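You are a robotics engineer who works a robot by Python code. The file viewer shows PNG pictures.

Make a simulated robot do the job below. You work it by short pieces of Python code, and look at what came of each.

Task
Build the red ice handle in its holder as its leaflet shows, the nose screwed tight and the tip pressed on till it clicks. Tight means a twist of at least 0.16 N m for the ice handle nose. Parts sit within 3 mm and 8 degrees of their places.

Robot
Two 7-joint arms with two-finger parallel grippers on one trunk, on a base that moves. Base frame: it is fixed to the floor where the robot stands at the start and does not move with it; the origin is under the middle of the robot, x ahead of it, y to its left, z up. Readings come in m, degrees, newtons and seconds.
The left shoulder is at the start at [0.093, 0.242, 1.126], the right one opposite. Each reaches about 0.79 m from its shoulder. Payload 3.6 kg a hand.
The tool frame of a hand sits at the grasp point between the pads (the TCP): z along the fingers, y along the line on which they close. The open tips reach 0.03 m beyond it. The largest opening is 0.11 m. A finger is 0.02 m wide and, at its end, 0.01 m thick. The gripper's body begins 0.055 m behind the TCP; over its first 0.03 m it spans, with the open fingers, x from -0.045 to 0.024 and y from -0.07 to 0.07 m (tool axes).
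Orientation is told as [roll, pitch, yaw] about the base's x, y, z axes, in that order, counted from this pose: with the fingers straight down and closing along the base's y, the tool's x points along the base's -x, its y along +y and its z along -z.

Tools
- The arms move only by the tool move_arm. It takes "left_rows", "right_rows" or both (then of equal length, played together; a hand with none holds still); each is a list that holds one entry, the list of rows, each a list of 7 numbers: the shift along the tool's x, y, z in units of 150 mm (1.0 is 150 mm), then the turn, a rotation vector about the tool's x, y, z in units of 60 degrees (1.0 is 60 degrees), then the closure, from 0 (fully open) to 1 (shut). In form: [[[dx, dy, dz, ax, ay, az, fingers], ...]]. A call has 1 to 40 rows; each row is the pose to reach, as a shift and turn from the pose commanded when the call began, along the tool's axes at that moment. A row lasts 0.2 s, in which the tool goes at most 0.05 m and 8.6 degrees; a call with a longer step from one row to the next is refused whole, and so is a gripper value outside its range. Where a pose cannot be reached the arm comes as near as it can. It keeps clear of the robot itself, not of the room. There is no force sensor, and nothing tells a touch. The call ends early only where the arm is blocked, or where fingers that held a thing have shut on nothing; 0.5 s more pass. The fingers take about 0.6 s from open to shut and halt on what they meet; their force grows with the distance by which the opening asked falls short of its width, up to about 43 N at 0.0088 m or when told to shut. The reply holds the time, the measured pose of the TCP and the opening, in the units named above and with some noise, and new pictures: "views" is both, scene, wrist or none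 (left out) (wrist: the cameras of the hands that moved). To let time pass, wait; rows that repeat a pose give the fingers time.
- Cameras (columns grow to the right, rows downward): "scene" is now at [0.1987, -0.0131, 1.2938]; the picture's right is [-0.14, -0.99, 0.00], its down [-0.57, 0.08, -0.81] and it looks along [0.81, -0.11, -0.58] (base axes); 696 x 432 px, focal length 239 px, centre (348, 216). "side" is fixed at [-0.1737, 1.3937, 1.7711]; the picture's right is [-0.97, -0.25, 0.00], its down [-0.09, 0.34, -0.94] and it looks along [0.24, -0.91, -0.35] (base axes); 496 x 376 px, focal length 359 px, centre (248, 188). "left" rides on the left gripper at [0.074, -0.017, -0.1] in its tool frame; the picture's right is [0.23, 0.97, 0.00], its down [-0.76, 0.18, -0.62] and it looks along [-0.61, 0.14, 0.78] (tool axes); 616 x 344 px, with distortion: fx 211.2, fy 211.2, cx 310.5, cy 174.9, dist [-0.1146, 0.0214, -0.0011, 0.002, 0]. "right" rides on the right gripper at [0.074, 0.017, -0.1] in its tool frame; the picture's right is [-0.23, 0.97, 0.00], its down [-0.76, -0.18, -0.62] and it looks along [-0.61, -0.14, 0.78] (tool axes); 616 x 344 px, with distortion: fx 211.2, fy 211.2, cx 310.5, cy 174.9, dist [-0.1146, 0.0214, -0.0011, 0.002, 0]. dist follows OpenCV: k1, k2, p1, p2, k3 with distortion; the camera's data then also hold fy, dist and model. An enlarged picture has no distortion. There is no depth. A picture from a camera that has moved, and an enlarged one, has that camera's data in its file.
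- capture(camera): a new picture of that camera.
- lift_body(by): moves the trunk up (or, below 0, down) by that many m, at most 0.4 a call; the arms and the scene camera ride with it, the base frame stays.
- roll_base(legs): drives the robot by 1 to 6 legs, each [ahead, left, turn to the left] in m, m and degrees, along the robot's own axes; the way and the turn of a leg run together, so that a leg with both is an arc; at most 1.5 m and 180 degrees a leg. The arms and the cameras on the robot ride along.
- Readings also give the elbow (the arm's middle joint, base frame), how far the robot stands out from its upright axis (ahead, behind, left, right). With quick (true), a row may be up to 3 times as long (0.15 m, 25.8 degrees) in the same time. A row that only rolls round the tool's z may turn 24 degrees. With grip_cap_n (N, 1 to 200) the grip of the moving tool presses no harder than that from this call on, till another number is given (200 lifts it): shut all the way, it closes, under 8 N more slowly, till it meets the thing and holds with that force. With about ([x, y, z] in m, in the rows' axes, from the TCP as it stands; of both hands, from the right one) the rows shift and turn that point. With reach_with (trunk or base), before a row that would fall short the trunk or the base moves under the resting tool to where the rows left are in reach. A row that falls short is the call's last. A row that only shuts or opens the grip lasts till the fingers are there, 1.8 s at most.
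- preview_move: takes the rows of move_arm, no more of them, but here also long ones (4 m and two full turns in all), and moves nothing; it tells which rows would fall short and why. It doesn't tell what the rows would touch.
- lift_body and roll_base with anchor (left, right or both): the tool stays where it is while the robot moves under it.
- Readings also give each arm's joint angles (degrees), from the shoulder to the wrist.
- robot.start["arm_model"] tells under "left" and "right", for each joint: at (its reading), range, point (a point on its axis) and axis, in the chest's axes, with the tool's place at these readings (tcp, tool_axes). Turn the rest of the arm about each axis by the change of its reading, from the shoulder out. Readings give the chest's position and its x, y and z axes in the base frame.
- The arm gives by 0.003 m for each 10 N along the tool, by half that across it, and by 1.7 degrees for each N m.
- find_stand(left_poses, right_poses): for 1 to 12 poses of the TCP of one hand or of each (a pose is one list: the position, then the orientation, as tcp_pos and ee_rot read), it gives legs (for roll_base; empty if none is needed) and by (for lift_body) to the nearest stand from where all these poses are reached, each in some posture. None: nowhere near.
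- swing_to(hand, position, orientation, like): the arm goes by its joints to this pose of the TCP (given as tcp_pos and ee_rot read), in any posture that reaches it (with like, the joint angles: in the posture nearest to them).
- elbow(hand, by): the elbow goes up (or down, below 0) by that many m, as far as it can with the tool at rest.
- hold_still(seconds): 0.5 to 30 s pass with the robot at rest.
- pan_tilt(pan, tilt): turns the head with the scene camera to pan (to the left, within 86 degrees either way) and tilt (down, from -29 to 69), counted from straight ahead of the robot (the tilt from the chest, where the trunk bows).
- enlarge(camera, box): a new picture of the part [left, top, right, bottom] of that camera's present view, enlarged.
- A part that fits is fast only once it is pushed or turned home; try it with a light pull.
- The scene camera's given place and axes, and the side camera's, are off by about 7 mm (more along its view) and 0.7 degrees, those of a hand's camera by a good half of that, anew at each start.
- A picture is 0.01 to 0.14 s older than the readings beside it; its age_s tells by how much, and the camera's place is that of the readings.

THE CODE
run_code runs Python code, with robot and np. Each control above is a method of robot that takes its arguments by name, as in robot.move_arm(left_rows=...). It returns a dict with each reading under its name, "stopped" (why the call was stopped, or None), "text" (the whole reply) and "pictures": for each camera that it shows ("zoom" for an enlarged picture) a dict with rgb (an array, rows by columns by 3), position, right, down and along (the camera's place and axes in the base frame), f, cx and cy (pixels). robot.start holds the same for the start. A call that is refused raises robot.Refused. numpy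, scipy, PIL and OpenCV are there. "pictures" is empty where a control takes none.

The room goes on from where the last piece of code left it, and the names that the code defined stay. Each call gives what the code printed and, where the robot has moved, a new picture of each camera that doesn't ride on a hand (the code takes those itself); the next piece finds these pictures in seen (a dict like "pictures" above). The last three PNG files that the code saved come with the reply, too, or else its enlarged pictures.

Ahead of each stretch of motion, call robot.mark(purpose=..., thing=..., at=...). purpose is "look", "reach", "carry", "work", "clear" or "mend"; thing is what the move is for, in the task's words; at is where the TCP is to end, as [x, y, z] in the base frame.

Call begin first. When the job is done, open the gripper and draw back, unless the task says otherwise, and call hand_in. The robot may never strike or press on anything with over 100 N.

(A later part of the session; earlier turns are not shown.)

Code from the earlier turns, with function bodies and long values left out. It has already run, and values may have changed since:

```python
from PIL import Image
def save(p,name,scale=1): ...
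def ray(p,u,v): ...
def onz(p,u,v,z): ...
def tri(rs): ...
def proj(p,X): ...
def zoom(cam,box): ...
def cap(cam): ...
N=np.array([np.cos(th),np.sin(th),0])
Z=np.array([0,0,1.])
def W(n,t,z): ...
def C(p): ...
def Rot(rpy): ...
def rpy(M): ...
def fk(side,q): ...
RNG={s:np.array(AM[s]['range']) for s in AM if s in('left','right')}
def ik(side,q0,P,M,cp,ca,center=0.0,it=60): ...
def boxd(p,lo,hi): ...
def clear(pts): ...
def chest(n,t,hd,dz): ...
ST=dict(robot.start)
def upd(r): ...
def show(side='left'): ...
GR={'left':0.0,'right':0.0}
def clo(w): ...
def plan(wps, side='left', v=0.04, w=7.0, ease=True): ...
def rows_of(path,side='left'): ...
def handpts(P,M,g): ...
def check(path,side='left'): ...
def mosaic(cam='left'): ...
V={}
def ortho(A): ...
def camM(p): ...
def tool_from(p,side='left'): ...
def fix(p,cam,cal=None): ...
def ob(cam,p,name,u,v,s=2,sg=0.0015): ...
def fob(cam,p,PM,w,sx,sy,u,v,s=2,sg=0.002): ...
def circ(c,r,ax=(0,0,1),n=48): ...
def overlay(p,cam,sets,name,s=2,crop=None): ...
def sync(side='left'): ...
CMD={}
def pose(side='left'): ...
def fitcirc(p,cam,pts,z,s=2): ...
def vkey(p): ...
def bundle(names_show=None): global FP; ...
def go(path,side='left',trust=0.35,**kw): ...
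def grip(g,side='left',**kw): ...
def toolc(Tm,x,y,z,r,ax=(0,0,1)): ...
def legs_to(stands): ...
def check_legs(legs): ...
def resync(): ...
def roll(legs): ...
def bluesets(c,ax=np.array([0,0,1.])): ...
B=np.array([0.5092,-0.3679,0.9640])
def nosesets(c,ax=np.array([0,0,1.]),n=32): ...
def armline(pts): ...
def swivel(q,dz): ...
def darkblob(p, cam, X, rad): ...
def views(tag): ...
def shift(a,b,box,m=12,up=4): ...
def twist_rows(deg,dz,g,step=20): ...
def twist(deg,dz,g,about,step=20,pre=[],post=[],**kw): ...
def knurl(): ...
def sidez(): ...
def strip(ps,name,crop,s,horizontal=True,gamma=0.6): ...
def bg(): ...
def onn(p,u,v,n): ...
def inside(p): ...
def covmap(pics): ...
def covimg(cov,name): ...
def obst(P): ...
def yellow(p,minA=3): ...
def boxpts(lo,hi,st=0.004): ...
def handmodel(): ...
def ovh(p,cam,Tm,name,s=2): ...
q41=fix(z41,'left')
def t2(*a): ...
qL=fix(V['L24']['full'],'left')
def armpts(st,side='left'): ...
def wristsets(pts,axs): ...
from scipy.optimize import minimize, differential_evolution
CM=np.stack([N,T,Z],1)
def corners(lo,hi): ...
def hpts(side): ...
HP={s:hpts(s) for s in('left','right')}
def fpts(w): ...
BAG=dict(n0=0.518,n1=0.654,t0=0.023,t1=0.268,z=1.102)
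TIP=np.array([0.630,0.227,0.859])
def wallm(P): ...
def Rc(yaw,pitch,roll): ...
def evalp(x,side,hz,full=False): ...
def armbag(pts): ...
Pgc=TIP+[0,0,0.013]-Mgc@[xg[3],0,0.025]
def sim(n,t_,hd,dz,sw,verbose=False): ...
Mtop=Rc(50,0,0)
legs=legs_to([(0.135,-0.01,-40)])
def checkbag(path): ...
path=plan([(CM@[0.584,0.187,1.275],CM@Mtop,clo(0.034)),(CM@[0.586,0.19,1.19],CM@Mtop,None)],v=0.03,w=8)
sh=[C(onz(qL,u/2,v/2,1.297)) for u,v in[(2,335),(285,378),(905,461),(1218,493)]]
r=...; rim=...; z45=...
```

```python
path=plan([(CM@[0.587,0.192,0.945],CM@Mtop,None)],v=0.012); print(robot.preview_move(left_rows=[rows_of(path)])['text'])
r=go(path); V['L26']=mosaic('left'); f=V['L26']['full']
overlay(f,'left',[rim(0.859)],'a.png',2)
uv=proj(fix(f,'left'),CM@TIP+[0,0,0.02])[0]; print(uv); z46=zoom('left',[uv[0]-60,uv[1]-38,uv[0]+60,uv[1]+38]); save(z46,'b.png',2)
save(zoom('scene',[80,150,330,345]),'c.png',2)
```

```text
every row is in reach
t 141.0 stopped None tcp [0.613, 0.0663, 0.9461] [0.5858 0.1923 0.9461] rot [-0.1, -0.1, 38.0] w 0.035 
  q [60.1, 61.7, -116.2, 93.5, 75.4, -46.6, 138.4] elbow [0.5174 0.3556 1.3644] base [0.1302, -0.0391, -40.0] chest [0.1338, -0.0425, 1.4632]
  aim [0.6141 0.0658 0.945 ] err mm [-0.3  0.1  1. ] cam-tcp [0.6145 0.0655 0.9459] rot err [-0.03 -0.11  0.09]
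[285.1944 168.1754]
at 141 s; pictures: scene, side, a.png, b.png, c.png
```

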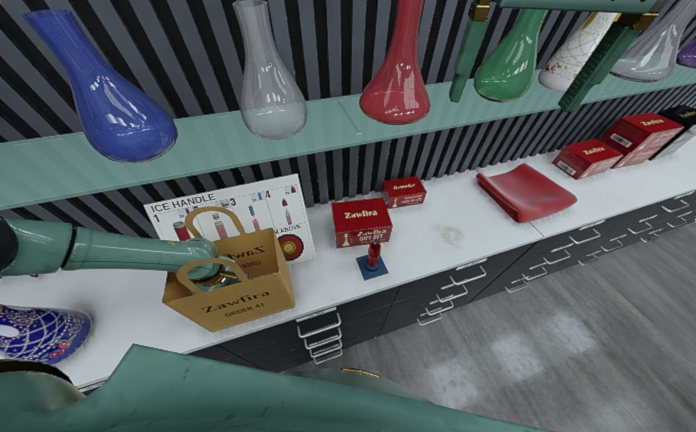

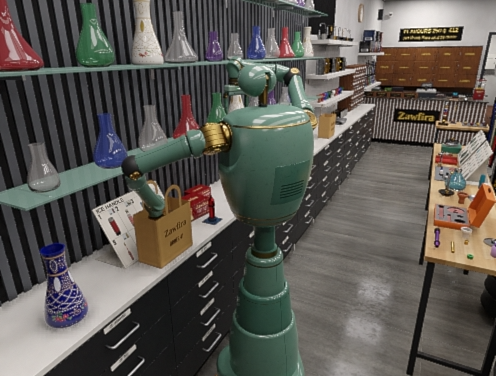

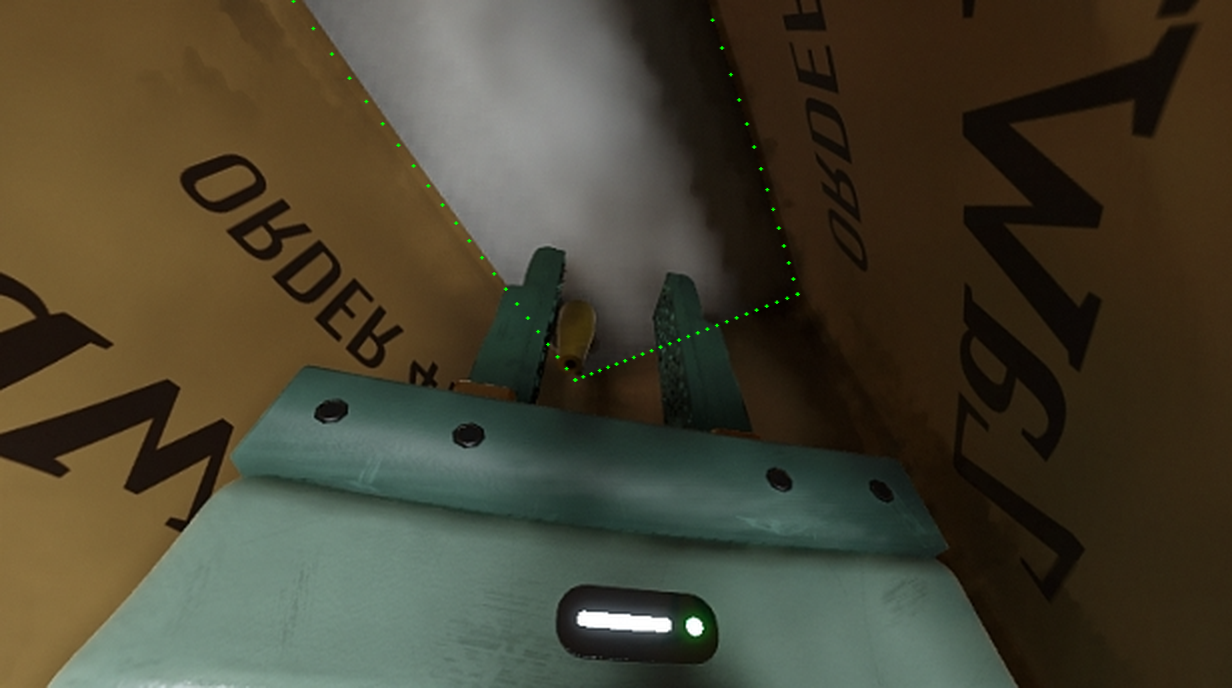

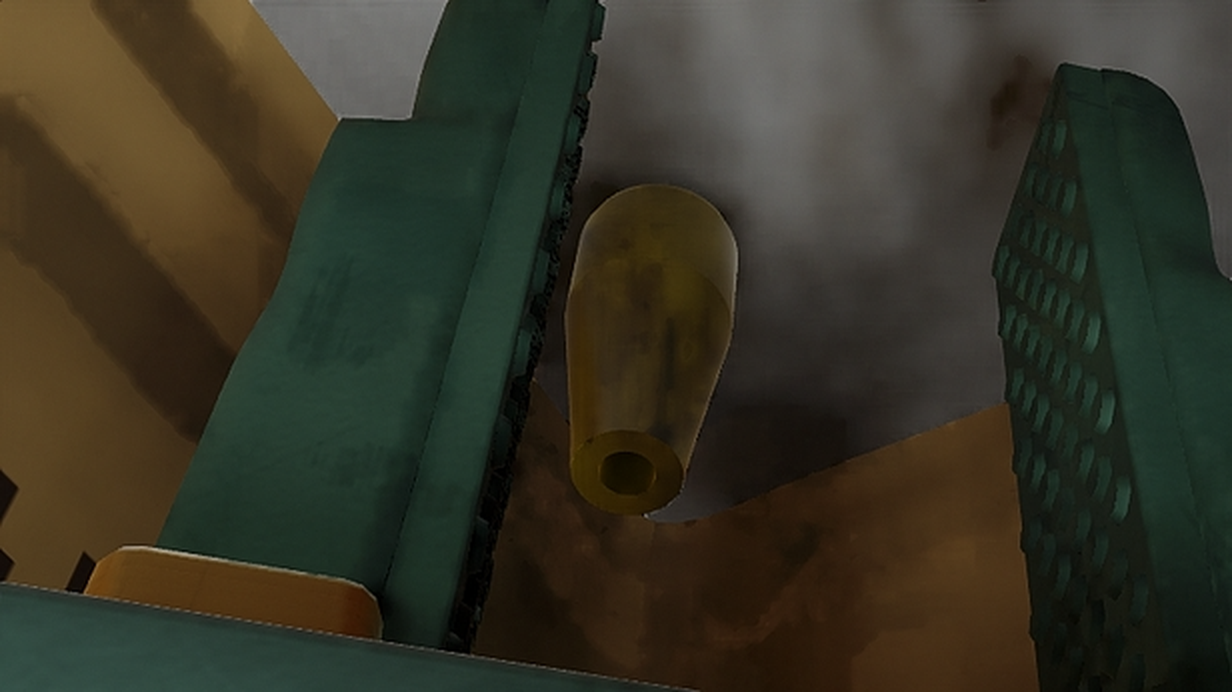

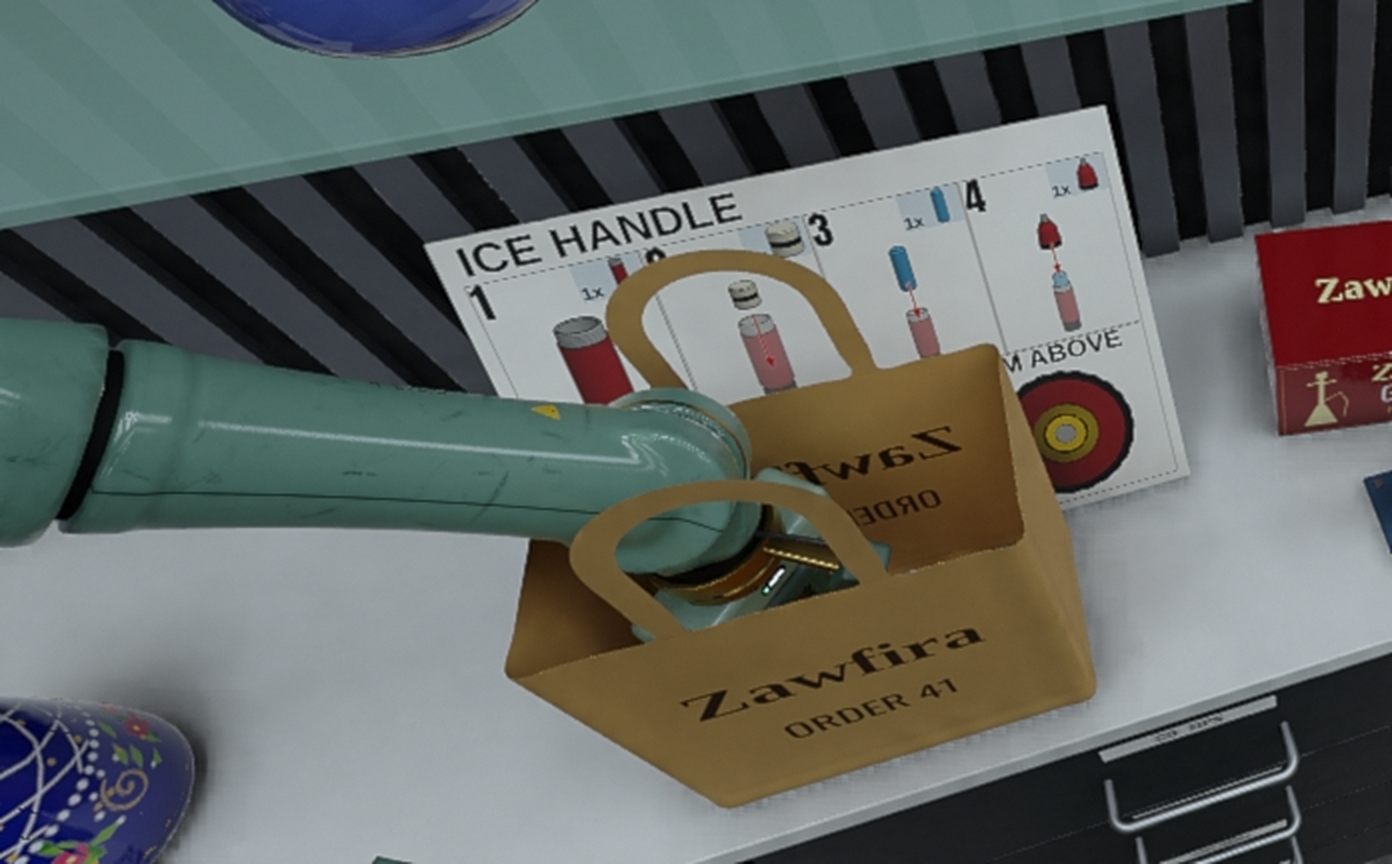

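```python
q45=fix(z45,'left');q46=fix(z46,'left')
print(t2((q45,637,421),(q46,628,472)),t2((q45,637,421),(q46,628,472),(q41,576,439)))
ff=fitcirc(z46,'left',[(585,222),(605,200),(635,187),(660,184),(690,190),(715,208),(731,230)],0.859); print(C(ff[0]),ff[1:3])
for z in(0.897,0.899,0.901,0.903): print(z,C(onz(q46,628/2,472/2,z)))
tt_=C(onz(q46,628/2,472/2,0.901)); TIP=np.array([tt_[0],tt_[1],0.859])
TPF=[(0,0.0093),(0.014,0.0093),(0.042,0.0056)]
def tipsets(base,ax=Z): return [circ(base+h*ax,r_,ax,24) for h,r_ in TPF]
zz=dict(z46); zz['rgb']=(255*(z46['rgb']/255.)**0.6).astype(np.uint8); overlay(zz,'left',tipsets(CM@TIP),'a.png',4,(230,70,420,280))
s=differential_evolution(lambda x:-evalp([x[0],x[1],0,-0.0055,0],'left',0.0135),[(20,60),(-35,0)],seed=1,maxiter=40,polish=False); print(s.x,s.fun)
Mgc=Rc(s.x[0],s.x[1],0); Pgc=TIP+[0,0,0.0135]-Mgc@[-0.0055,0,0.025]
path=plan([(CM@(Pgc+[-0.0005,0,0.02]),CM@Mgc,None),(CM@Pgc,CM@Mgc,None)],v=0.01,w=5); checkbag(path)
```

```text
(array([0.6295, 0.2304, 0.8971]), [0.0002, 0.0002]) (array([0.6295, 0.2289, 0.8994]), [0.0012, 0.0008, 0.0017])
[0.6282 0.2279 0.859 ] (np.float64(0.009406400310130866), np.float64(0.00017754154762384018))
0.897 [0.6298 0.2303 0.897 ]
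0.899 [0.6288 0.229  0.899 ]
0.901 [0.6277 0.2276 0.901 ]
0.903 [0.6267 0.2262 0.903 ]
[ 36.8443 -19.461 ] -0.00023593091214128836
[0.59  0.195 0.944] hand 6.6 wrist,fore,upper,shelf [ 20.  31. 104.  23.] [  60.   61. -116.   93.   74.  -47.  138.] 0.0
[0.597 0.201 0.941] hand 2.8 wrist,fore,upper,shelf [ 20.  31. 102.  23.] [  60.   61. -117.   92.   71.  -48.  140.] 0.0
[0.603 0.207 0.937] hand -0.3 wrist,fore,upper,shelf [20. 29. 98. 25.] [  59.   60. -117.   91.   67.  -49.  141.] 0.0
[0.609 0.212 0.932] hand -2.4 wrist,fore,upper,shelf [17. 27. 93. 28.] [  59.   59. -117.   90.   63.  -50.  144.] 0.0
[0.613 0.217 0.925] hand -2.8 wrist,fore,upper,shelf [12. 22. 85. 33.] [  57.   58. -118.   89.   58.  -52.  146.] 0.0
[0.616 0.219 0.917] hand -0.8 wrist,fore,upper,shelf [ 3. 15. 74. 41.] [  56.   56. -118.   88.   53.  -54.  150.] 0.0
[0.617 0.22  0.908] hand -0.0 wrist,fore,upper,shelf [ 0. 12. 66. 44.] [  55.   54. -118.   86.   50.  -55.  151.] 0.0
[0.617 0.22  0.899] hand 0.2 wrist,fore,upper,shelf [ 0. 11. 59. 44.] [  54.   53. -118.   84.   50.  -53.  151.] 0.0
[0.617 0.219 0.894] hand 0.2 wrist,fore,upper,shelf [ 0. 11. 56. 44.] [  53.   52. -118.   83.   50.  -52.  151.] 0.0
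every row is in reach
at 141 s; pictures: scene, side, a.png
```

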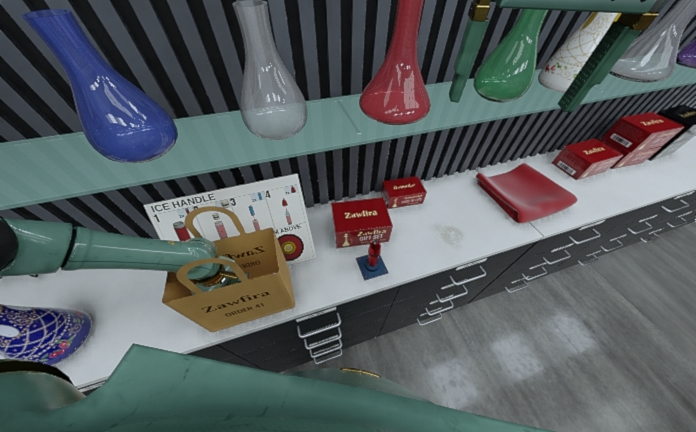

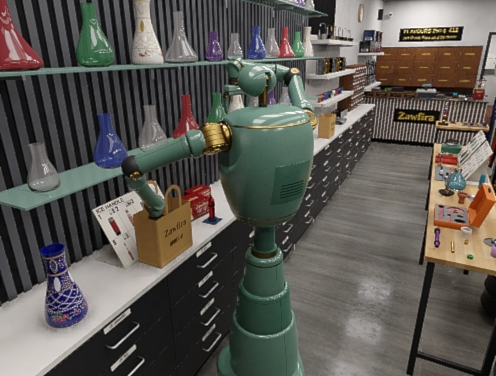

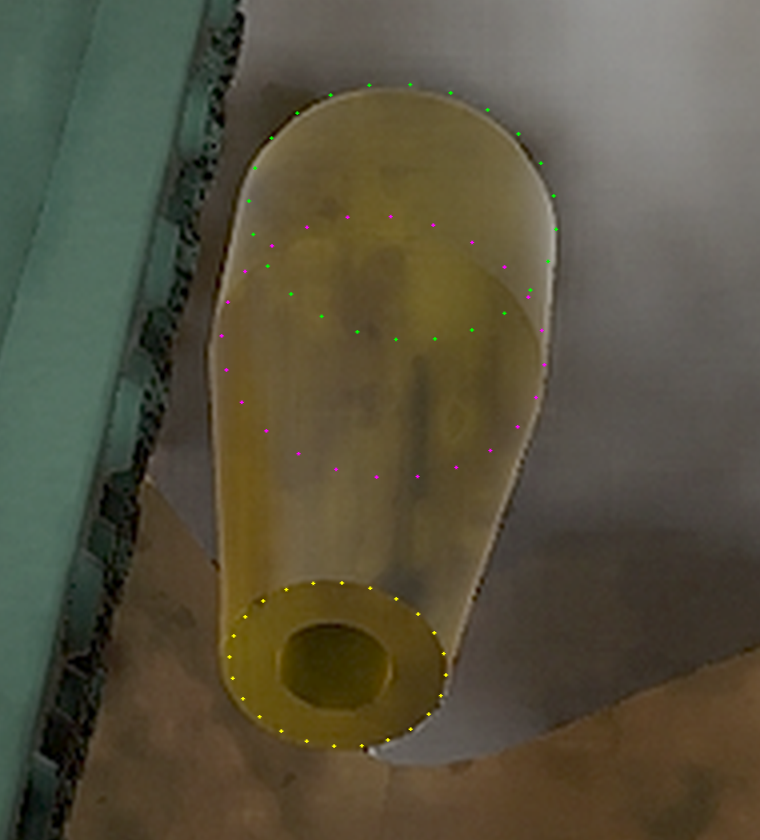

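```python
TPF=[(0,0.0095),(0.016,0.0095),(0.042,0.0058)]; TIP=np.array([0.6281,0.2279,0.859])
def centre(P,M):
    H=(HP['left']@M.T+P)@CM; wr=(P-0.19*M[:,2])@N
    lo=min(H[:,0].min(),wr-0.047)-BAG['n0']; hi=BAG['n1']-H[:,0].max()
    return P+N*(hi-lo)/2
Pgc=TIP+[0,0,0.0138]-Mgc@[-0.0055,0,0.025]
path=plan([(CM@(Pgc+[-0.0005,0,0.02]),CM@Mgc,None),(CM@Pgc,CM@Mgc,None)],v=0.01,w=5)
path=[(centre(P,M) if i<6 else P,M,g) for i,(P,M,g) in enumerate(path)]; checkbag(path); pathIn=path
r=go(path); z47=zoom('left',[250,105,370,195]); T47=tool_from(z47)
def bright(p): q=dict(p); q['rgb']=(255*(p['rgb']/255.)**0.6).astype(np.uint8); return q
tax=Mgc.T@Z; tbase=np.array([-0.0055,0,0.025])-0.0138*tax
overlay(bright(z47),'left',tipsets(T47[0]+T47[1]@tbase,T47[1]@tax),'a.png',2); save(bright(cap('left')),'b.png',1); save(zoom('scene',[130,190,310,340]),'c.png',2)
```

```text
[0.587 0.195 0.944] hand 9.5 wrist,fore,upper,shelf [ 19.  29. 104.  26.] [  60.   61. -116.   93.   74.  -47.  139.] 0.0
[0.591 0.201 0.941] hand 8.0 wrist,fore,upper,shelf [ 16.  27. 102.  29.] [  60.   61. -117.   93.   70.  -48.  141.] 0.0
[0.596 0.207 0.937] hand 6.1 wrist,fore,upper,shelf [14. 24. 98. 31.] [  59.   61. -117.   93.   66.  -49.  143.] 0.0
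[0.602 0.213 0.932] hand 4.3 wrist,fore,upper,shelf [11. 21. 93. 34.] [  58.   60. -117.   92.   62.  -51.  145.] 0.0
[0.608 0.217 0.925] hand 1.4 wrist,fore,upper,shelf [ 7. 18. 85. 38.] [  57.   58. -118.   90.   57.  -53.  148.] 0.0
[0.614 0.22  0.918] hand 0.3 wrist,fore,upper,shelf [ 2. 14. 75. 42.] [  56.   56. -118.   89.   52.  -55.  150.] 0.0
[0.617 0.22  0.909] hand 0.1 wrist,fore,upper,shelf [ 0. 12. 66. 44.] [  55.   54. -118.   86.   50.  -55.  151.] 0.0
[0.617 0.22  0.899] hand -0.1 wrist,fore,upper,shelf [ 1. 12. 60. 43.] [  54.   53. -118.   84.   50.  -53.  151.] 0.0
[0.617 0.22  0.895] hand -0.2 wrist,fore,upper,shelf [ 1. 11. 56. 43.] [  53.   52. -118.   83.   50.  -52.  151.] 0.0
every row is in reach
t 143.3 stopped None tcp [0.6493, 0.0869, 0.8948] [0.617  0.22   0.8948] rot [0.0, -19.2, 24.9] w 0.035 
  q [52.0, 52.9, -116.4, 83.0, 49.8, -52.7, 150.1] elbow [0.5169 0.3237 1.3242] base [0.1302, -0.0391, -40.0] chest [0.1337, -0.0425, 1.4632]
  aim [0.6495 0.0867 0.8945] err mm [ 0.1  0.5 -0.2] cam-tcp [0.6498 0.0874 0.8938] rot err [-0.13  0.29  0.03]
at 144 s; pictures: scene, side, a.png, b.png, c.png
```

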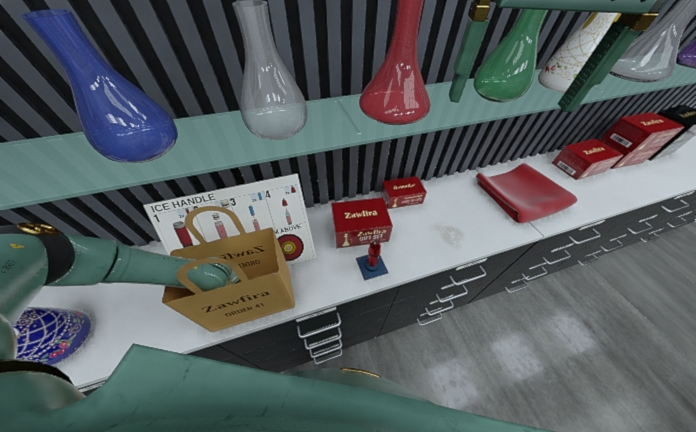

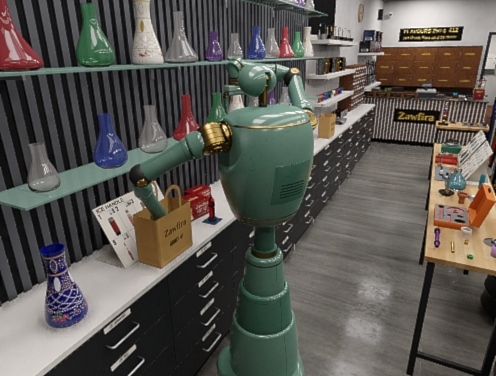

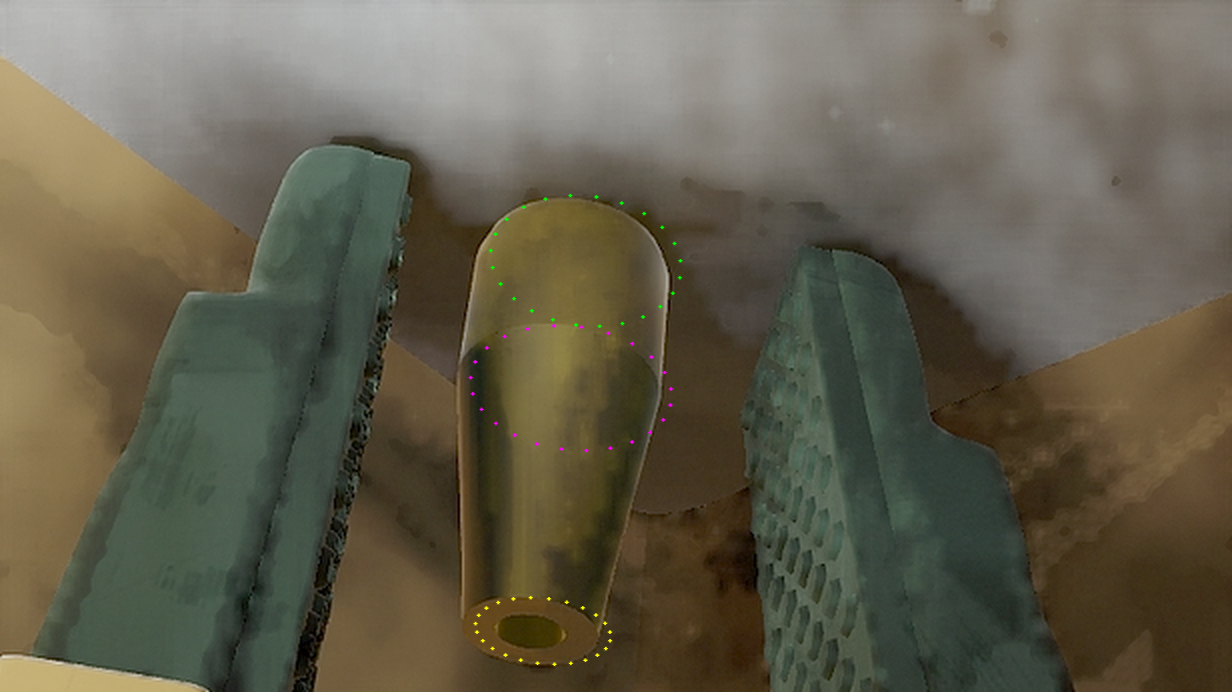

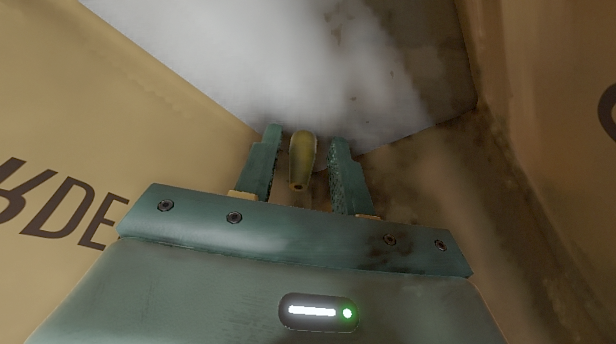

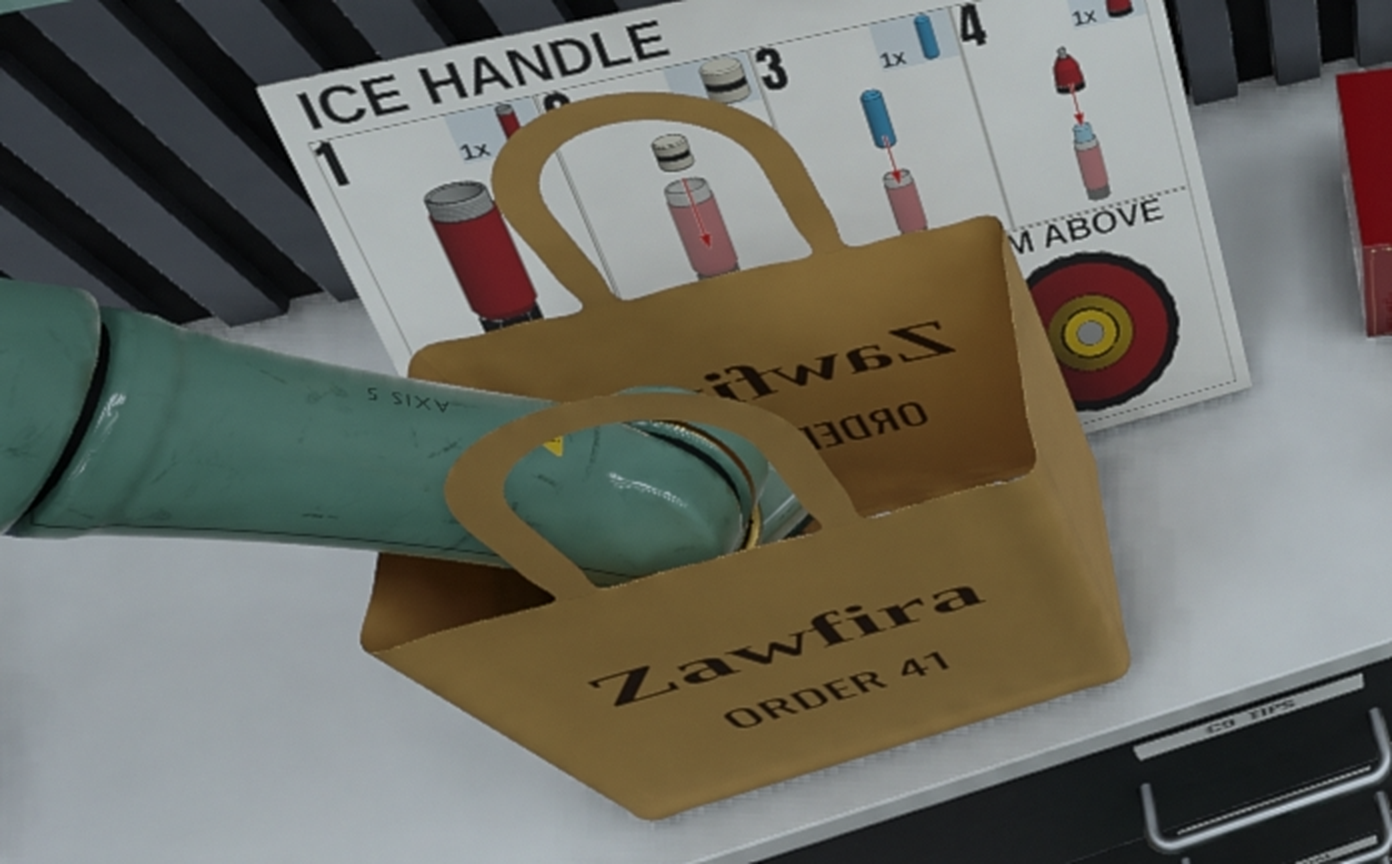

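```python
import inspect
print(len(pathIn))
for P,M,g in pathIn:
    print(np.round(C(P),4), np.round(rpy(M),1), g)
print(tax,tbase)
print(pose())
```

```text
9
[0.5873 0.1952 0.9442] [-0.2 -1.3 37.2] 0.6909090909090909
[0.5915 0.2013 0.9412] [-0.4 -4.1 35.3] 0.6909090909090909
[0.5964 0.2072 0.9372] [-0.5 -7.  33.4] 0.6909090909090909
[0.6019 0.2126 0.932 ] [ -0.6 -10.3  31.2] 0.6909090909090909
[0.608  0.2171 0.9253] [ -0.5 -14.   28.6] 0.6909090909090909
[0.6144 0.2196 0.9176] [ -0.2 -17.9  25.9] 0.6909090909090909
[0.617  0.2198 0.9087] [  0.  -19.5  24.8] 0.6909090909090909
[0.6172 0.2198 0.8993] [  0.  -19.5  24.8] 0.6909090909090909
[0.6173 0.2198 0.8945] [  0.  -19.5  24.8] 0.6909090909090909
[-0.3332  0.     -0.9429] [-0.0009  0.      0.038 ]
(array([0.6495, 0.0868, 0.8945]), array([[-0.8561, -0.4203,  0.3006],
       [-0.3966,  0.9074,  0.1393],
       [-0.3313,  0.    , -0.9435]]))
at 144 s; pictures: none, as the robot has not moved
```

```python
robot.mark(purpose='reach',thing='ice handle tip',at=[float(x) for x in pose()[0]])
r=grip(1.0,grip_cap_n=30)
p=cap('left'); T=tool_from(p)
overlay(p,'left',tipsets(T[0]+T[1]@tbase,T[1]@tax),'a.png',s=5,crop=[230,100,390,260])
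z=zoom('left',[250,120,370,240]); save(z,'b.png',1)
print(TPF)
```

```text
t 145.0 stopped None tcp [0.6492, 0.0865, 0.895] [0.617  0.2196 0.895 ] rot [0.4, -19.4, 24.8] w 0.0178 
  q [53.0, 52.4, -118.0, 82.9, 50.0, -52.8, 150.9] elbow [0.5178 0.3192 1.3258] base [0.1302, -0.0391, -40.0] chest [0.1336, -0.0426, 1.4634]
[(0, 0.0095), (0.016, 0.0095), (0.042, 0.0058)]
at 145 s; pictures: scene, side, a.png, b.png
```

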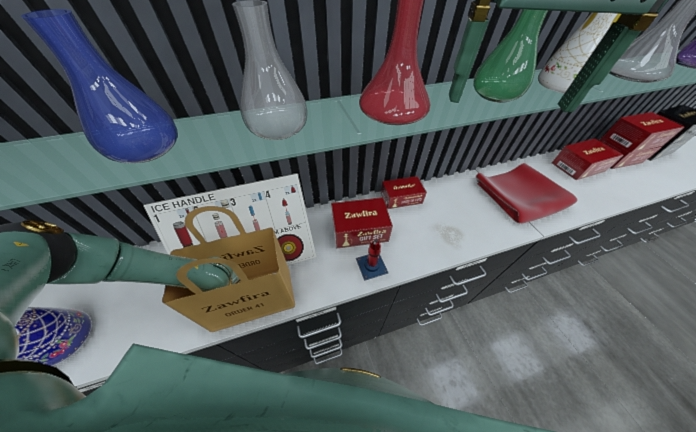

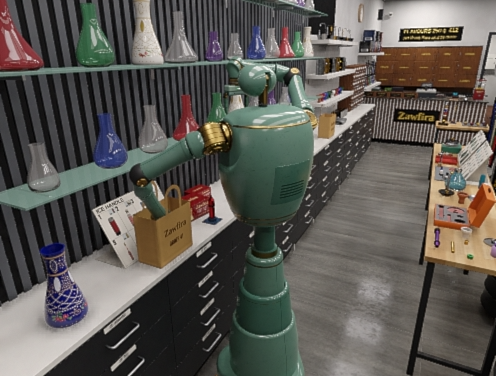

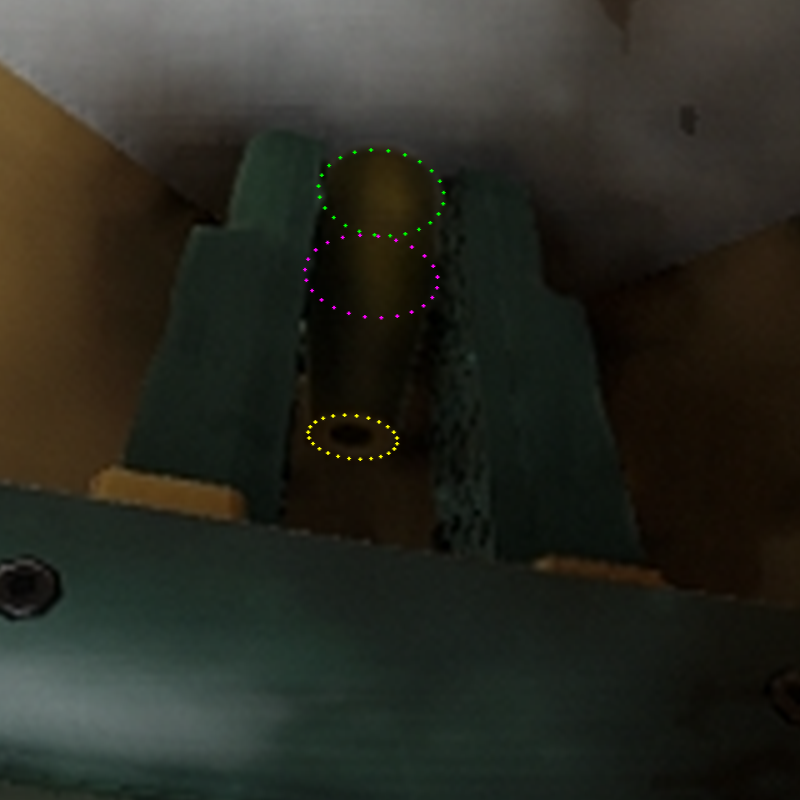

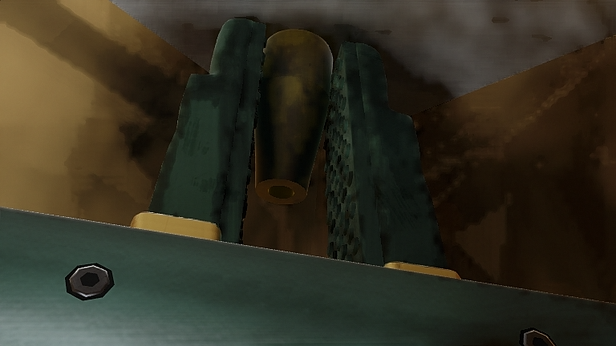

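```python
out=[(P,M,1.0) for P,M,g in pathIn[-2::-1]]
Mt=CM@Mtop
print(rpy(Mt))
out.append((CM@np.array([0.587,0.192,0.949]),Mt,1.0))
zs=[0.965,0.99,1.02,1.05,1.08,1.115,1.15,1.185,1.22,1.255,1.28,1.29]
for zz in zs: out.append((CM@np.array([0.587-0.002*min(1,(zz-0.95)/0.2),0.192,zz]),Mt,1.0))
checkbag(out)
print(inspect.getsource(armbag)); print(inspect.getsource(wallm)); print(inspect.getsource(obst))
```

```text
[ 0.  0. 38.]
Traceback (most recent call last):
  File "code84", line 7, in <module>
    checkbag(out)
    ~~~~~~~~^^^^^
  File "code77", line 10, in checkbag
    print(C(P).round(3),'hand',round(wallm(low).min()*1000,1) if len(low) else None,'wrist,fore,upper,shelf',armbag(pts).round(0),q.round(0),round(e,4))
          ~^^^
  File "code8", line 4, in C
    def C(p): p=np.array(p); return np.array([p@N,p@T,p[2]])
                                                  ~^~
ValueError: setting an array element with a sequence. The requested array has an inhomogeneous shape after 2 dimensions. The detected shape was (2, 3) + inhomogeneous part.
at 145 s; pictures: none, as the robot has not moved
```

```python
T=CM[:,1].copy(); print(N,T)
checkbag(out)
```

```text
[ 0.9781 -0.2079  0.    ] [0.2079 0.9781 0.    ]
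[0.617 0.22  0.899] hand -0.1 wrist,fore,upper,shelf [ 1. 12. 60. 43.] [  53.   53. -118.   84.   50.  -53.  151.] 0.0
[0.617 0.22  0.909] hand 0.1 wrist,fore,upper,shelf [ 0. 12. 66. 44.] [  55.   55. -118.   86.   50.  -55.  151.] 0.0
[0.614 0.22  0.918] hand 0.3 wrist,fore,upper,shelf [ 2. 14. 75. 42.] [  56.   56. -118.   89.   52.  -55.  150.] 0.0
[0.608 0.217 0.925] hand 1.4 wrist,fore,upper,shelf [ 7. 18. 85. 38.] [  57.   58. -118.   91.   57.  -53.  148.] 0.0
[0.602 0.213 0.932] hand 4.3 wrist,fore,upper,shelf [11. 22. 93. 34.] [  58.   60. -117.   92.   61.  -51.  145.] 0.0
[0.596 0.207 0.937] hand 6.1 wrist,fore,upper,shelf [14. 24. 99. 31.] [  59.   61. -117.   93.   66.  -49.  143.] 0.0
[0.591 0.201 0.941] hand 8.0 wrist,fore,upper,shelf [ 16.  27. 102.  29.] [  60.   61. -117.   93.   70.  -48.  141.] 0.0
[0.587 0.195 0.944] hand 9.5 wrist,fore,upper,shelf [ 19.  29. 104.  26.] [  60.   61. -117.   94.   73.  -47.  139.] 0.0
[0.587 0.192 0.949] hand 8.6 wrist,fore,upper,shelf [ 20.  32. 107.  23.] [  61.   62. -117.   94.   76.  -47.  138.] 0.0
[0.587 0.192 0.965] hand 8.7 wrist,fore,upper,shelf [ 20.  33. 118.  23.] [  63.   64. -116.   97.   77.  -49.  139.] 0.0
[0.587 0.192 0.99 ] hand 9.0 wrist,fore,upper,shelf [ 20.  35. 134.  23.] [  66.   67. -116.  102.   78.  -53.  140.] 0.0
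[0.586 0.192 1.02 ] hand 9.3 wrist,fore,upper,shelf [ 21.  38. 153.  24.] [  69.   71. -116.  107.   81.  -58.  140.] 0.0
[0.586 0.192 1.05 ] hand 9.6 wrist,fore,upper,shelf [ 28.  45. 170.  24.] [  73.   74. -115.  112.   84.  -63.  141.] 0.0
[0.586 0.192 1.08 ] hand 9.3 wrist,fore,upper,shelf [ 43.  60. 187.  24.] [  77.   78. -114.  116.   88.  -69.  142.] 0.0
[0.585 0.192 1.115] hand 8.9 wrist,fore,upper,shelf [ 67.  84. 205.  25.] [  81.   81. -112.  120.   93.  -75.  142.] 0.0
[0.585 0.192 1.15 ] hand 8.6 wrist,fore,upper,shelf [ 95. 112. 222.  25.] [  85.   84. -110.  123.   99.  -82.  144.] 0.0
[0.585 0.192 1.185] hand 41.8 wrist,fore,upper,shelf [126. 143. 237.  25.] [  89.   86. -107.  126.  105.  -90.  145.] 0.0
[0.585 0.192 1.22 ] hand 41.8 wrist,fore,upper,shelf [158. 175. 251.  25.] [  93.   88. -104.  128.  113.  -97.  148.] 0.0
[0.585 0.192 1.255] hand 46.4 wrist,fore,upper,shelf [191. 208. 264.  25.] [  97.   88. -101.  128.  121. -105.  151.] 0.0
[0.585 0.192 1.28 ] hand None wrist,fore,upper,shelf [214. 231. 273.  25.] [ 100.   89.  -98.  128.  127. -111.  154.] 0.0
[0.585 0.192 1.29 ] hand None wrist,fore,upper,shelf [224. 241. 277.  25.] [ 101.   89.  -97.  128.  129. -113.  155.] 0.0
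every row is in reach
at 145 s; pictures: scene, side
```

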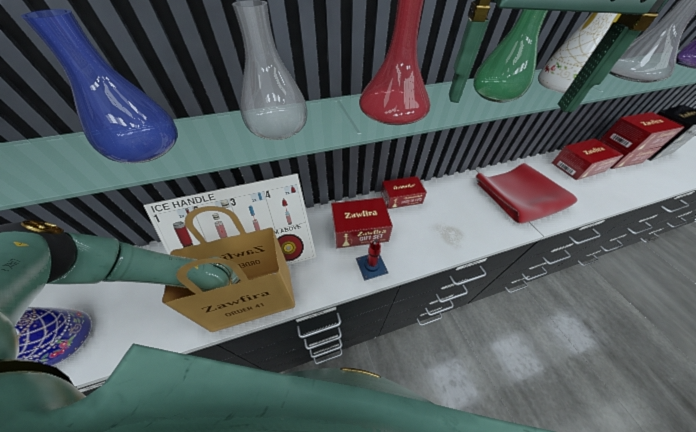

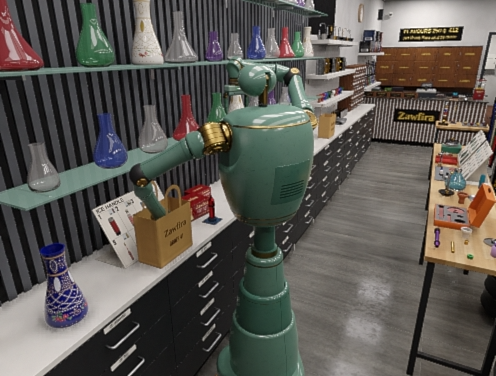

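```python
print(RNG['left'])
def tcp_for(basept,M): return np.array(basept)-M@tbase
def sim(path,q=None,verbose=False):
    q=ST['left_joint angles'] if q is None else q; cp=np.array(ST['chest position']); ca=ortho(np.array(ST['chest axes']).T)
    d=np.array(ST['left_tcp_pos'])-(ca@fk('left',ST['left_joint angles'])[0]+cp); res=[]
    for P,M,g in path:
        q,e,pts=ik('left',q,P,M,cp+d,ca); res.append((q,e,pts))
        if verbose: print(C(P).round(3),q.round(0),round(e,4),'elb',C(pts[3]).round(3),'wr',C(pts[5]).round(3),armbag(pts).round(0),clear(pts),min((round(float(v.min()),3),k) for k,v in obst(handpts(P,M,0.83)).items()))
    return res
q1=sim(out[:18])[-1][0]
save_cmd=CMD['left']; GRs=GR['left']
for yawc in (30,0,-30,-57,-75):
    CMD['left']=out[17][:2]
    Mf=Rc(yawc,-19.5,0); Pf=tcp_for([B[0],B[1],1.018+0.025],Mf)
    pa=plan([(W(0.58,0.12,1.25),Rc(40,0,0),1.0),(W(0.57,-0.06,1.24),Rc((40+yawc)/2,-10,0),1.0),(Pf+[0,0.01,0.05],Mf,1.0),(Pf,Mf,1.0)])
    print('yaw',yawc,len(pa)); sim(pa[::3]+[pa[-1]],q1,True)
CMD['left']=save_cmd
print(C(ST['right_tcp_pos']),C(ST['right_elbow']))
```

```text
[[ -66.  170.]
 [ -23.  147.]
 [-147.  147.]
 [   2.  144.]
 [-164.  164.]
 [-164.  164.]
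 [-172.  172.]]
yaw 30 15
[0.584 0.175 1.23 ] [  94.   85. -103.  128.  115.  -99.  152.] 0.0 elb [0.465 0.436 1.46 ] wr [0.584 0.175 1.42 ] [164. 181. 247.  26.] (0.021, 'wrist', 'shelf') (0.0, 'handles')
[0.577 0.064 1.249] [ 102.   61. -109.  125.  118.  -99.  172.] 0.0 elb [0.545 0.34  1.489] wr [0.57  0.056 1.439] [190. 204. 227.  37.] (0.033, 'wrist', 'shelf') (0.0, 'handles')
[ 0.57  -0.052  1.241] [ 119.   26. -132.  112.  122.  -76.  171.] 0.0 elb [0.56  0.17  1.582] wr [ 0.549 -0.075  1.428] [240. 256. 272.  35.] (0.05, 'upper', 'shelf') (0.011, 'shelf')
[ 0.564 -0.162  1.208] [ 109.    5. -129.   89.  127.  -79.  170.] 0.0 elb [0.539 0.05  1.546] wr [ 0.531 -0.195  1.392] [303. 290. 258.  56.] (0.065, 'wrist', 'shelf') (0.026, 'shelf')
[ 0.562 -0.25   1.135] [  92.  -15. -131.   54.  128.  -86.  162.] 0.0 elb [ 0.484 -0.039  1.452] wr [ 0.516 -0.292  1.314] [333. 274. 226.  94.] (0.078, 'wrist', 'shelf') (0.051, 'shelf')
[ 0.565 -0.263  1.079] [  79.  -21. -133.   35.  125.  -85.  154.] 0.0 elb [ 0.45  -0.056  1.389] wr [ 0.517 -0.306  1.258] [316. 247. 201.  93.] (0.09, 'wrist', 'shelf') (0.031, 'handle')
yaw 0 15
[0.584 0.176 1.23 ] [  94.   85. -103.  128.  115.  -99.  152.] 0.0 elb [0.465 0.436 1.46 ] wr [0.584 0.175 1.42 ] [164. 181. 247.  26.] (0.021, 'wrist', 'shelf') (0.0, 'handles')
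[0.577 0.065 1.249] [  97.   63. -102.  126.  118. -103.  169.] 0.0 elb [0.543 0.345 1.474] wr [0.569 0.059 1.439] [190. 200. 218.  39.] (0.034, 'wrist', 'shelf') (0.0, 'handles')
[ 0.571 -0.05   1.241] [  96.   38. -103.  114.  116. -105.  171.] 0.0 elb [0.583 0.216 1.48 ] wr [ 0.545 -0.066  1.429] [235. 215. 205.  20.] (0.022, 'upper', 'shelf') (0.019, 'shelf')
[ 0.563 -0.159  1.208] [  90.   17. -102.   95.  110. -105.  164.] 0.0 elb [0.572 0.102 1.453] wr [ 0.519 -0.176  1.392] [287. 215. 188.  36.] (0.033, 'upper', 'shelf') (0.043, 'shelf')
[ 0.559 -0.244  1.134] [  78.   -1. -102.   71.   96. -100.  148.] 0.0 elb [0.524 0.019 1.392] wr [ 0.498 -0.258  1.314] [306. 202. 155.  75.] (0.081, 'upper', 'shelf') (0.085, 'handle')
[ 0.561 -0.257  1.079] [  72.   -6. -103.   58.   88.  -93.  141.] 0.0 elb [0.498 0.002 1.357] wr [ 0.499 -0.27   1.258] [285. 184. 136.  92.] (0.094, 'upper', 'handles') (0.03, 'handle')
yaw -30 16
[0.584 0.176 1.229] [  94.   85. -103.  128.  115.  -99.  152.] 0.0 elb [0.465 0.436 1.46 ] wr [0.584 0.176 1.419] [164. 181. 247.  26.] (0.021, 'wrist', 'shelf') (0.0, 'handles')
[0.577 0.074 1.249] [  96.   65. -102.  126.  118. -102.  164.] 0.0 elb [0.537 0.355 1.473] wr [0.57  0.069 1.439] [187. 200. 220.  40.] (0.033, 'wrist', 'shelf') (0.0, 'handles')
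[ 0.572 -0.023  1.243] [  95.   45. -101.  119.  114. -104.  159.] 0.0 elb [0.578 0.252 1.475] wr [ 0.547 -0.033  1.432] [218. 207. 202.  22.] (0.027, 'upper', 'shelf') (0.024, 'shelf')
[ 0.565 -0.125  1.221] [  90.   26.  -99.  106.  107. -104.  148.] 0.0 elb [0.582 0.152 1.453] wr [ 0.523 -0.128  1.407] [259. 203. 187.  28.] (0.023, 'upper', 'shelf') (0.056, 'shelf')
[ 0.559 -0.219  1.16 ] [ 79.  11. -97.  87.  91. -98. 128.] 0.0 elb [0.554 0.073 1.395] wr [ 0.503 -0.207  1.341] [285. 177. 141.  54.] (0.051, 'upper', 'shelf') (0.077, 'shelf')
[ 0.562 -0.25   1.079] [ 69.   3. -98.  72.  77. -87. 113.] 0.0 elb [0.522 0.046 1.342] wr [ 0.501 -0.23   1.258] [251. 144.  99.  76.] (0.062, 'upper', 'handles') (0.03, 'handle')
[ 0.562 -0.25   1.079] [ 69.   3. -98.  72.  77. -87. 113.] 0.0 elb [0.522 0.046 1.342] wr [ 0.501 -0.23   1.258] [251. 144.  99.  76.] (0.062, 'upper', 'handles') (0.03, 'handle')
yaw -57 19
[0.584 0.175 1.229] [  94.   85. -103.  128.  115.  -99.  152.] 0.0 elb [0.465 0.436 1.46 ] wr [0.584 0.175 1.419] [163. 180. 247.  26.] (0.021, 'wrist', 'shelf') (0.0, 'handles')
[0.577 0.079 1.25 ] [  96.   66. -101.  127.  118. -102.  162.] 0.0 elb [0.533 0.361 1.472] wr [0.571 0.076 1.439] [186. 199. 222.  39.] (0.032, 'wrist', 'shelf') (0.0, 'handles')
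[0.573 0.006 1.246] [  95.   51. -100.  123.  114. -103.  154.] 0.0 elb [0.568 0.288 1.473] wr [0.553 0.002 1.435] [205. 203. 205.  27.] (0.037, 'upper', 'shelf') (0.022, 'shelf')
[ 0.57  -0.063  1.24 ] [  92.   38.  -98.  116.  110. -104.  141.] 0.0 elb [0.583 0.219 1.464] wr [ 0.536 -0.065  1.427] [232. 204. 194.  23.] (0.022, 'upper', 'shelf') (0.052, 'shelf')
[ 0.564 -0.146  1.212] [  84.   26.  -95.  105.  100. -101.  123.] 0.0 elb [0.58  0.153 1.429] wr [ 0.521 -0.129  1.396] [253. 183. 167.  30.] (0.025, 'upper', 'shelf') (0.046, 'shelf')
[ 0.561 -0.218  1.156] [ 74.  16. -92.  91.  85. -91.  97.] 0.0 elb [0.559 0.102 1.376] wr [ 0.516 -0.181  1.337] [262. 150. 118.  46.] (0.046, 'upper', 'shelf') (0.048, 'shelf')
[ 0.565 -0.244  1.079] [ 66.  10. -93.  77.  73. -79.  81.] 0.0 elb [0.533 0.081 1.33 ] wr [ 0.52  -0.2    1.258] [225. 114.  75.  63.] (0.045, 'upper', 'handles') (0.03, 'handle')
[ 0.565 -0.244  1.079] [ 66.  10. -93.  77.  73. -79.  81.] 0.0 elb [0.533 0.081 1.33 ] wr [ 0.52  -0.2    1.258] [225. 114.  75.  63.] (0.045, 'upper', 'handles') (0.03, 'handle')
yaw -75 21
[0.584 0.174 1.229] [  94.   85. -103.  128.  115.  -99.  152.] 0.0 elb [0.466 0.435 1.46 ] wr [0.584 0.174 1.419] [163. 180. 247.  26.] (0.021, 'wrist', 'shelf') (0.0, 'handles')
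[0.577 0.08  1.25 ] [  96.   67. -101.  127.  118. -102.  161.] 0.0 elb [0.532 0.363 1.472] wr [0.572 0.078 1.44 ] [186. 199. 222.  38.] (0.032, 'wrist', 'shelf') (0.0, 'handles')
[0.574 0.015 1.247] [  94.   54. -100.  124.  114. -102.  151.] 0.0 elb [0.564 0.3   1.472] wr [0.555 0.013 1.436] [201. 202. 206.  29.] (0.041, 'upper', 'shelf') (0.023, 'shelf')
[ 0.571 -0.043  1.242] [  92.   43.  -98.  119.  110. -103.  137.] 0.0 elb [0.58  0.243 1.464] wr [ 0.541 -0.041  1.429] [220. 202. 194.  23.] (0.025, 'upper', 'shelf') (0.053, 'shelf')
[ 0.568 -0.109  1.228] [  86.   33.  -94.  112.  103. -101.  119.] 0.0 elb [0.584 0.191 1.441] wr [ 0.53  -0.092  1.414] [239. 189. 177.  24.] (0.021, 'upper', 'shelf') (0.036, 'shelf')
[ 0.564 -0.179  1.191] [ 78.  24. -91. 100.  92. -94.  94.] 0.0 elb [0.574 0.142 1.398] wr [ 0.527 -0.142  1.374] [250. 159. 138.  32.] (0.031, 'upper', 'shelf') (0.03, 'shelf')
[ 0.566 -0.23   1.133] [ 69.  17. -89.  87.  81. -82.  64.] 0.0 elb [0.554 0.112 1.353] wr [ 0.536 -0.175  1.313] [242. 125.  93.  43.] (0.051, 'upper', 'shelf') (0.037, 'shelf')
[ 0.568 -0.242  1.079] [ 64.  13. -90.  77.  75. -74.  56.] 0.0 elb [0.536 0.096 1.324] wr [ 0.54  -0.185  1.258] [213. 101.  65.  55.] (0.038, 'fore', 'handles') (0.03, 'handle')
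[ 0.4269 -0.3042  1.5162] [ 0.1823 -0.4464  1.6489]
at 145 s; pictures: none, as the robot has not moved
```

```python
zb0=zoom('side',[120,170,230,280])
Mf=Rc(-15,-19.5,0); Pf=tcp_for([B[0],B[1],1.018+0.015],Mf)
robot.mark(purpose='carry',thing='ice handle tip',at=[float(x) for x in Pf])
r=go(out[:12],trust=0)
zb1=zoom('side',[120,170,230,280])
Image.fromarray(np.hstack([zb0['rgb'],zb1['rgb']])).save('a.png')
p=cap('left'); save(p,'b.png',2)
```

```text
t 148.1 stopped None tcp [0.6127, 0.0666, 1.0204] [0.5855 0.1925 1.0204] rot [-0.1, -0.1, 37.8] w 0.0178 
  q [69.1, 71.1, -115.2, 107.3, 80.4, -58.5, 140.6] elbow [0.5057 0.3915 1.4026] base [0.1302, -0.0391, -40.0] chest [0.134, -0.0426, 1.4632]
  aim [0.6134 0.0659 1.02  ] err mm [-0.4  0.4  0.8] cam-tcp [0.6132 0.066  1.0213] rot err [ 0.01 -0.09 -0.25]
at 148 s; pictures: scene, side, a.png, b.png
```

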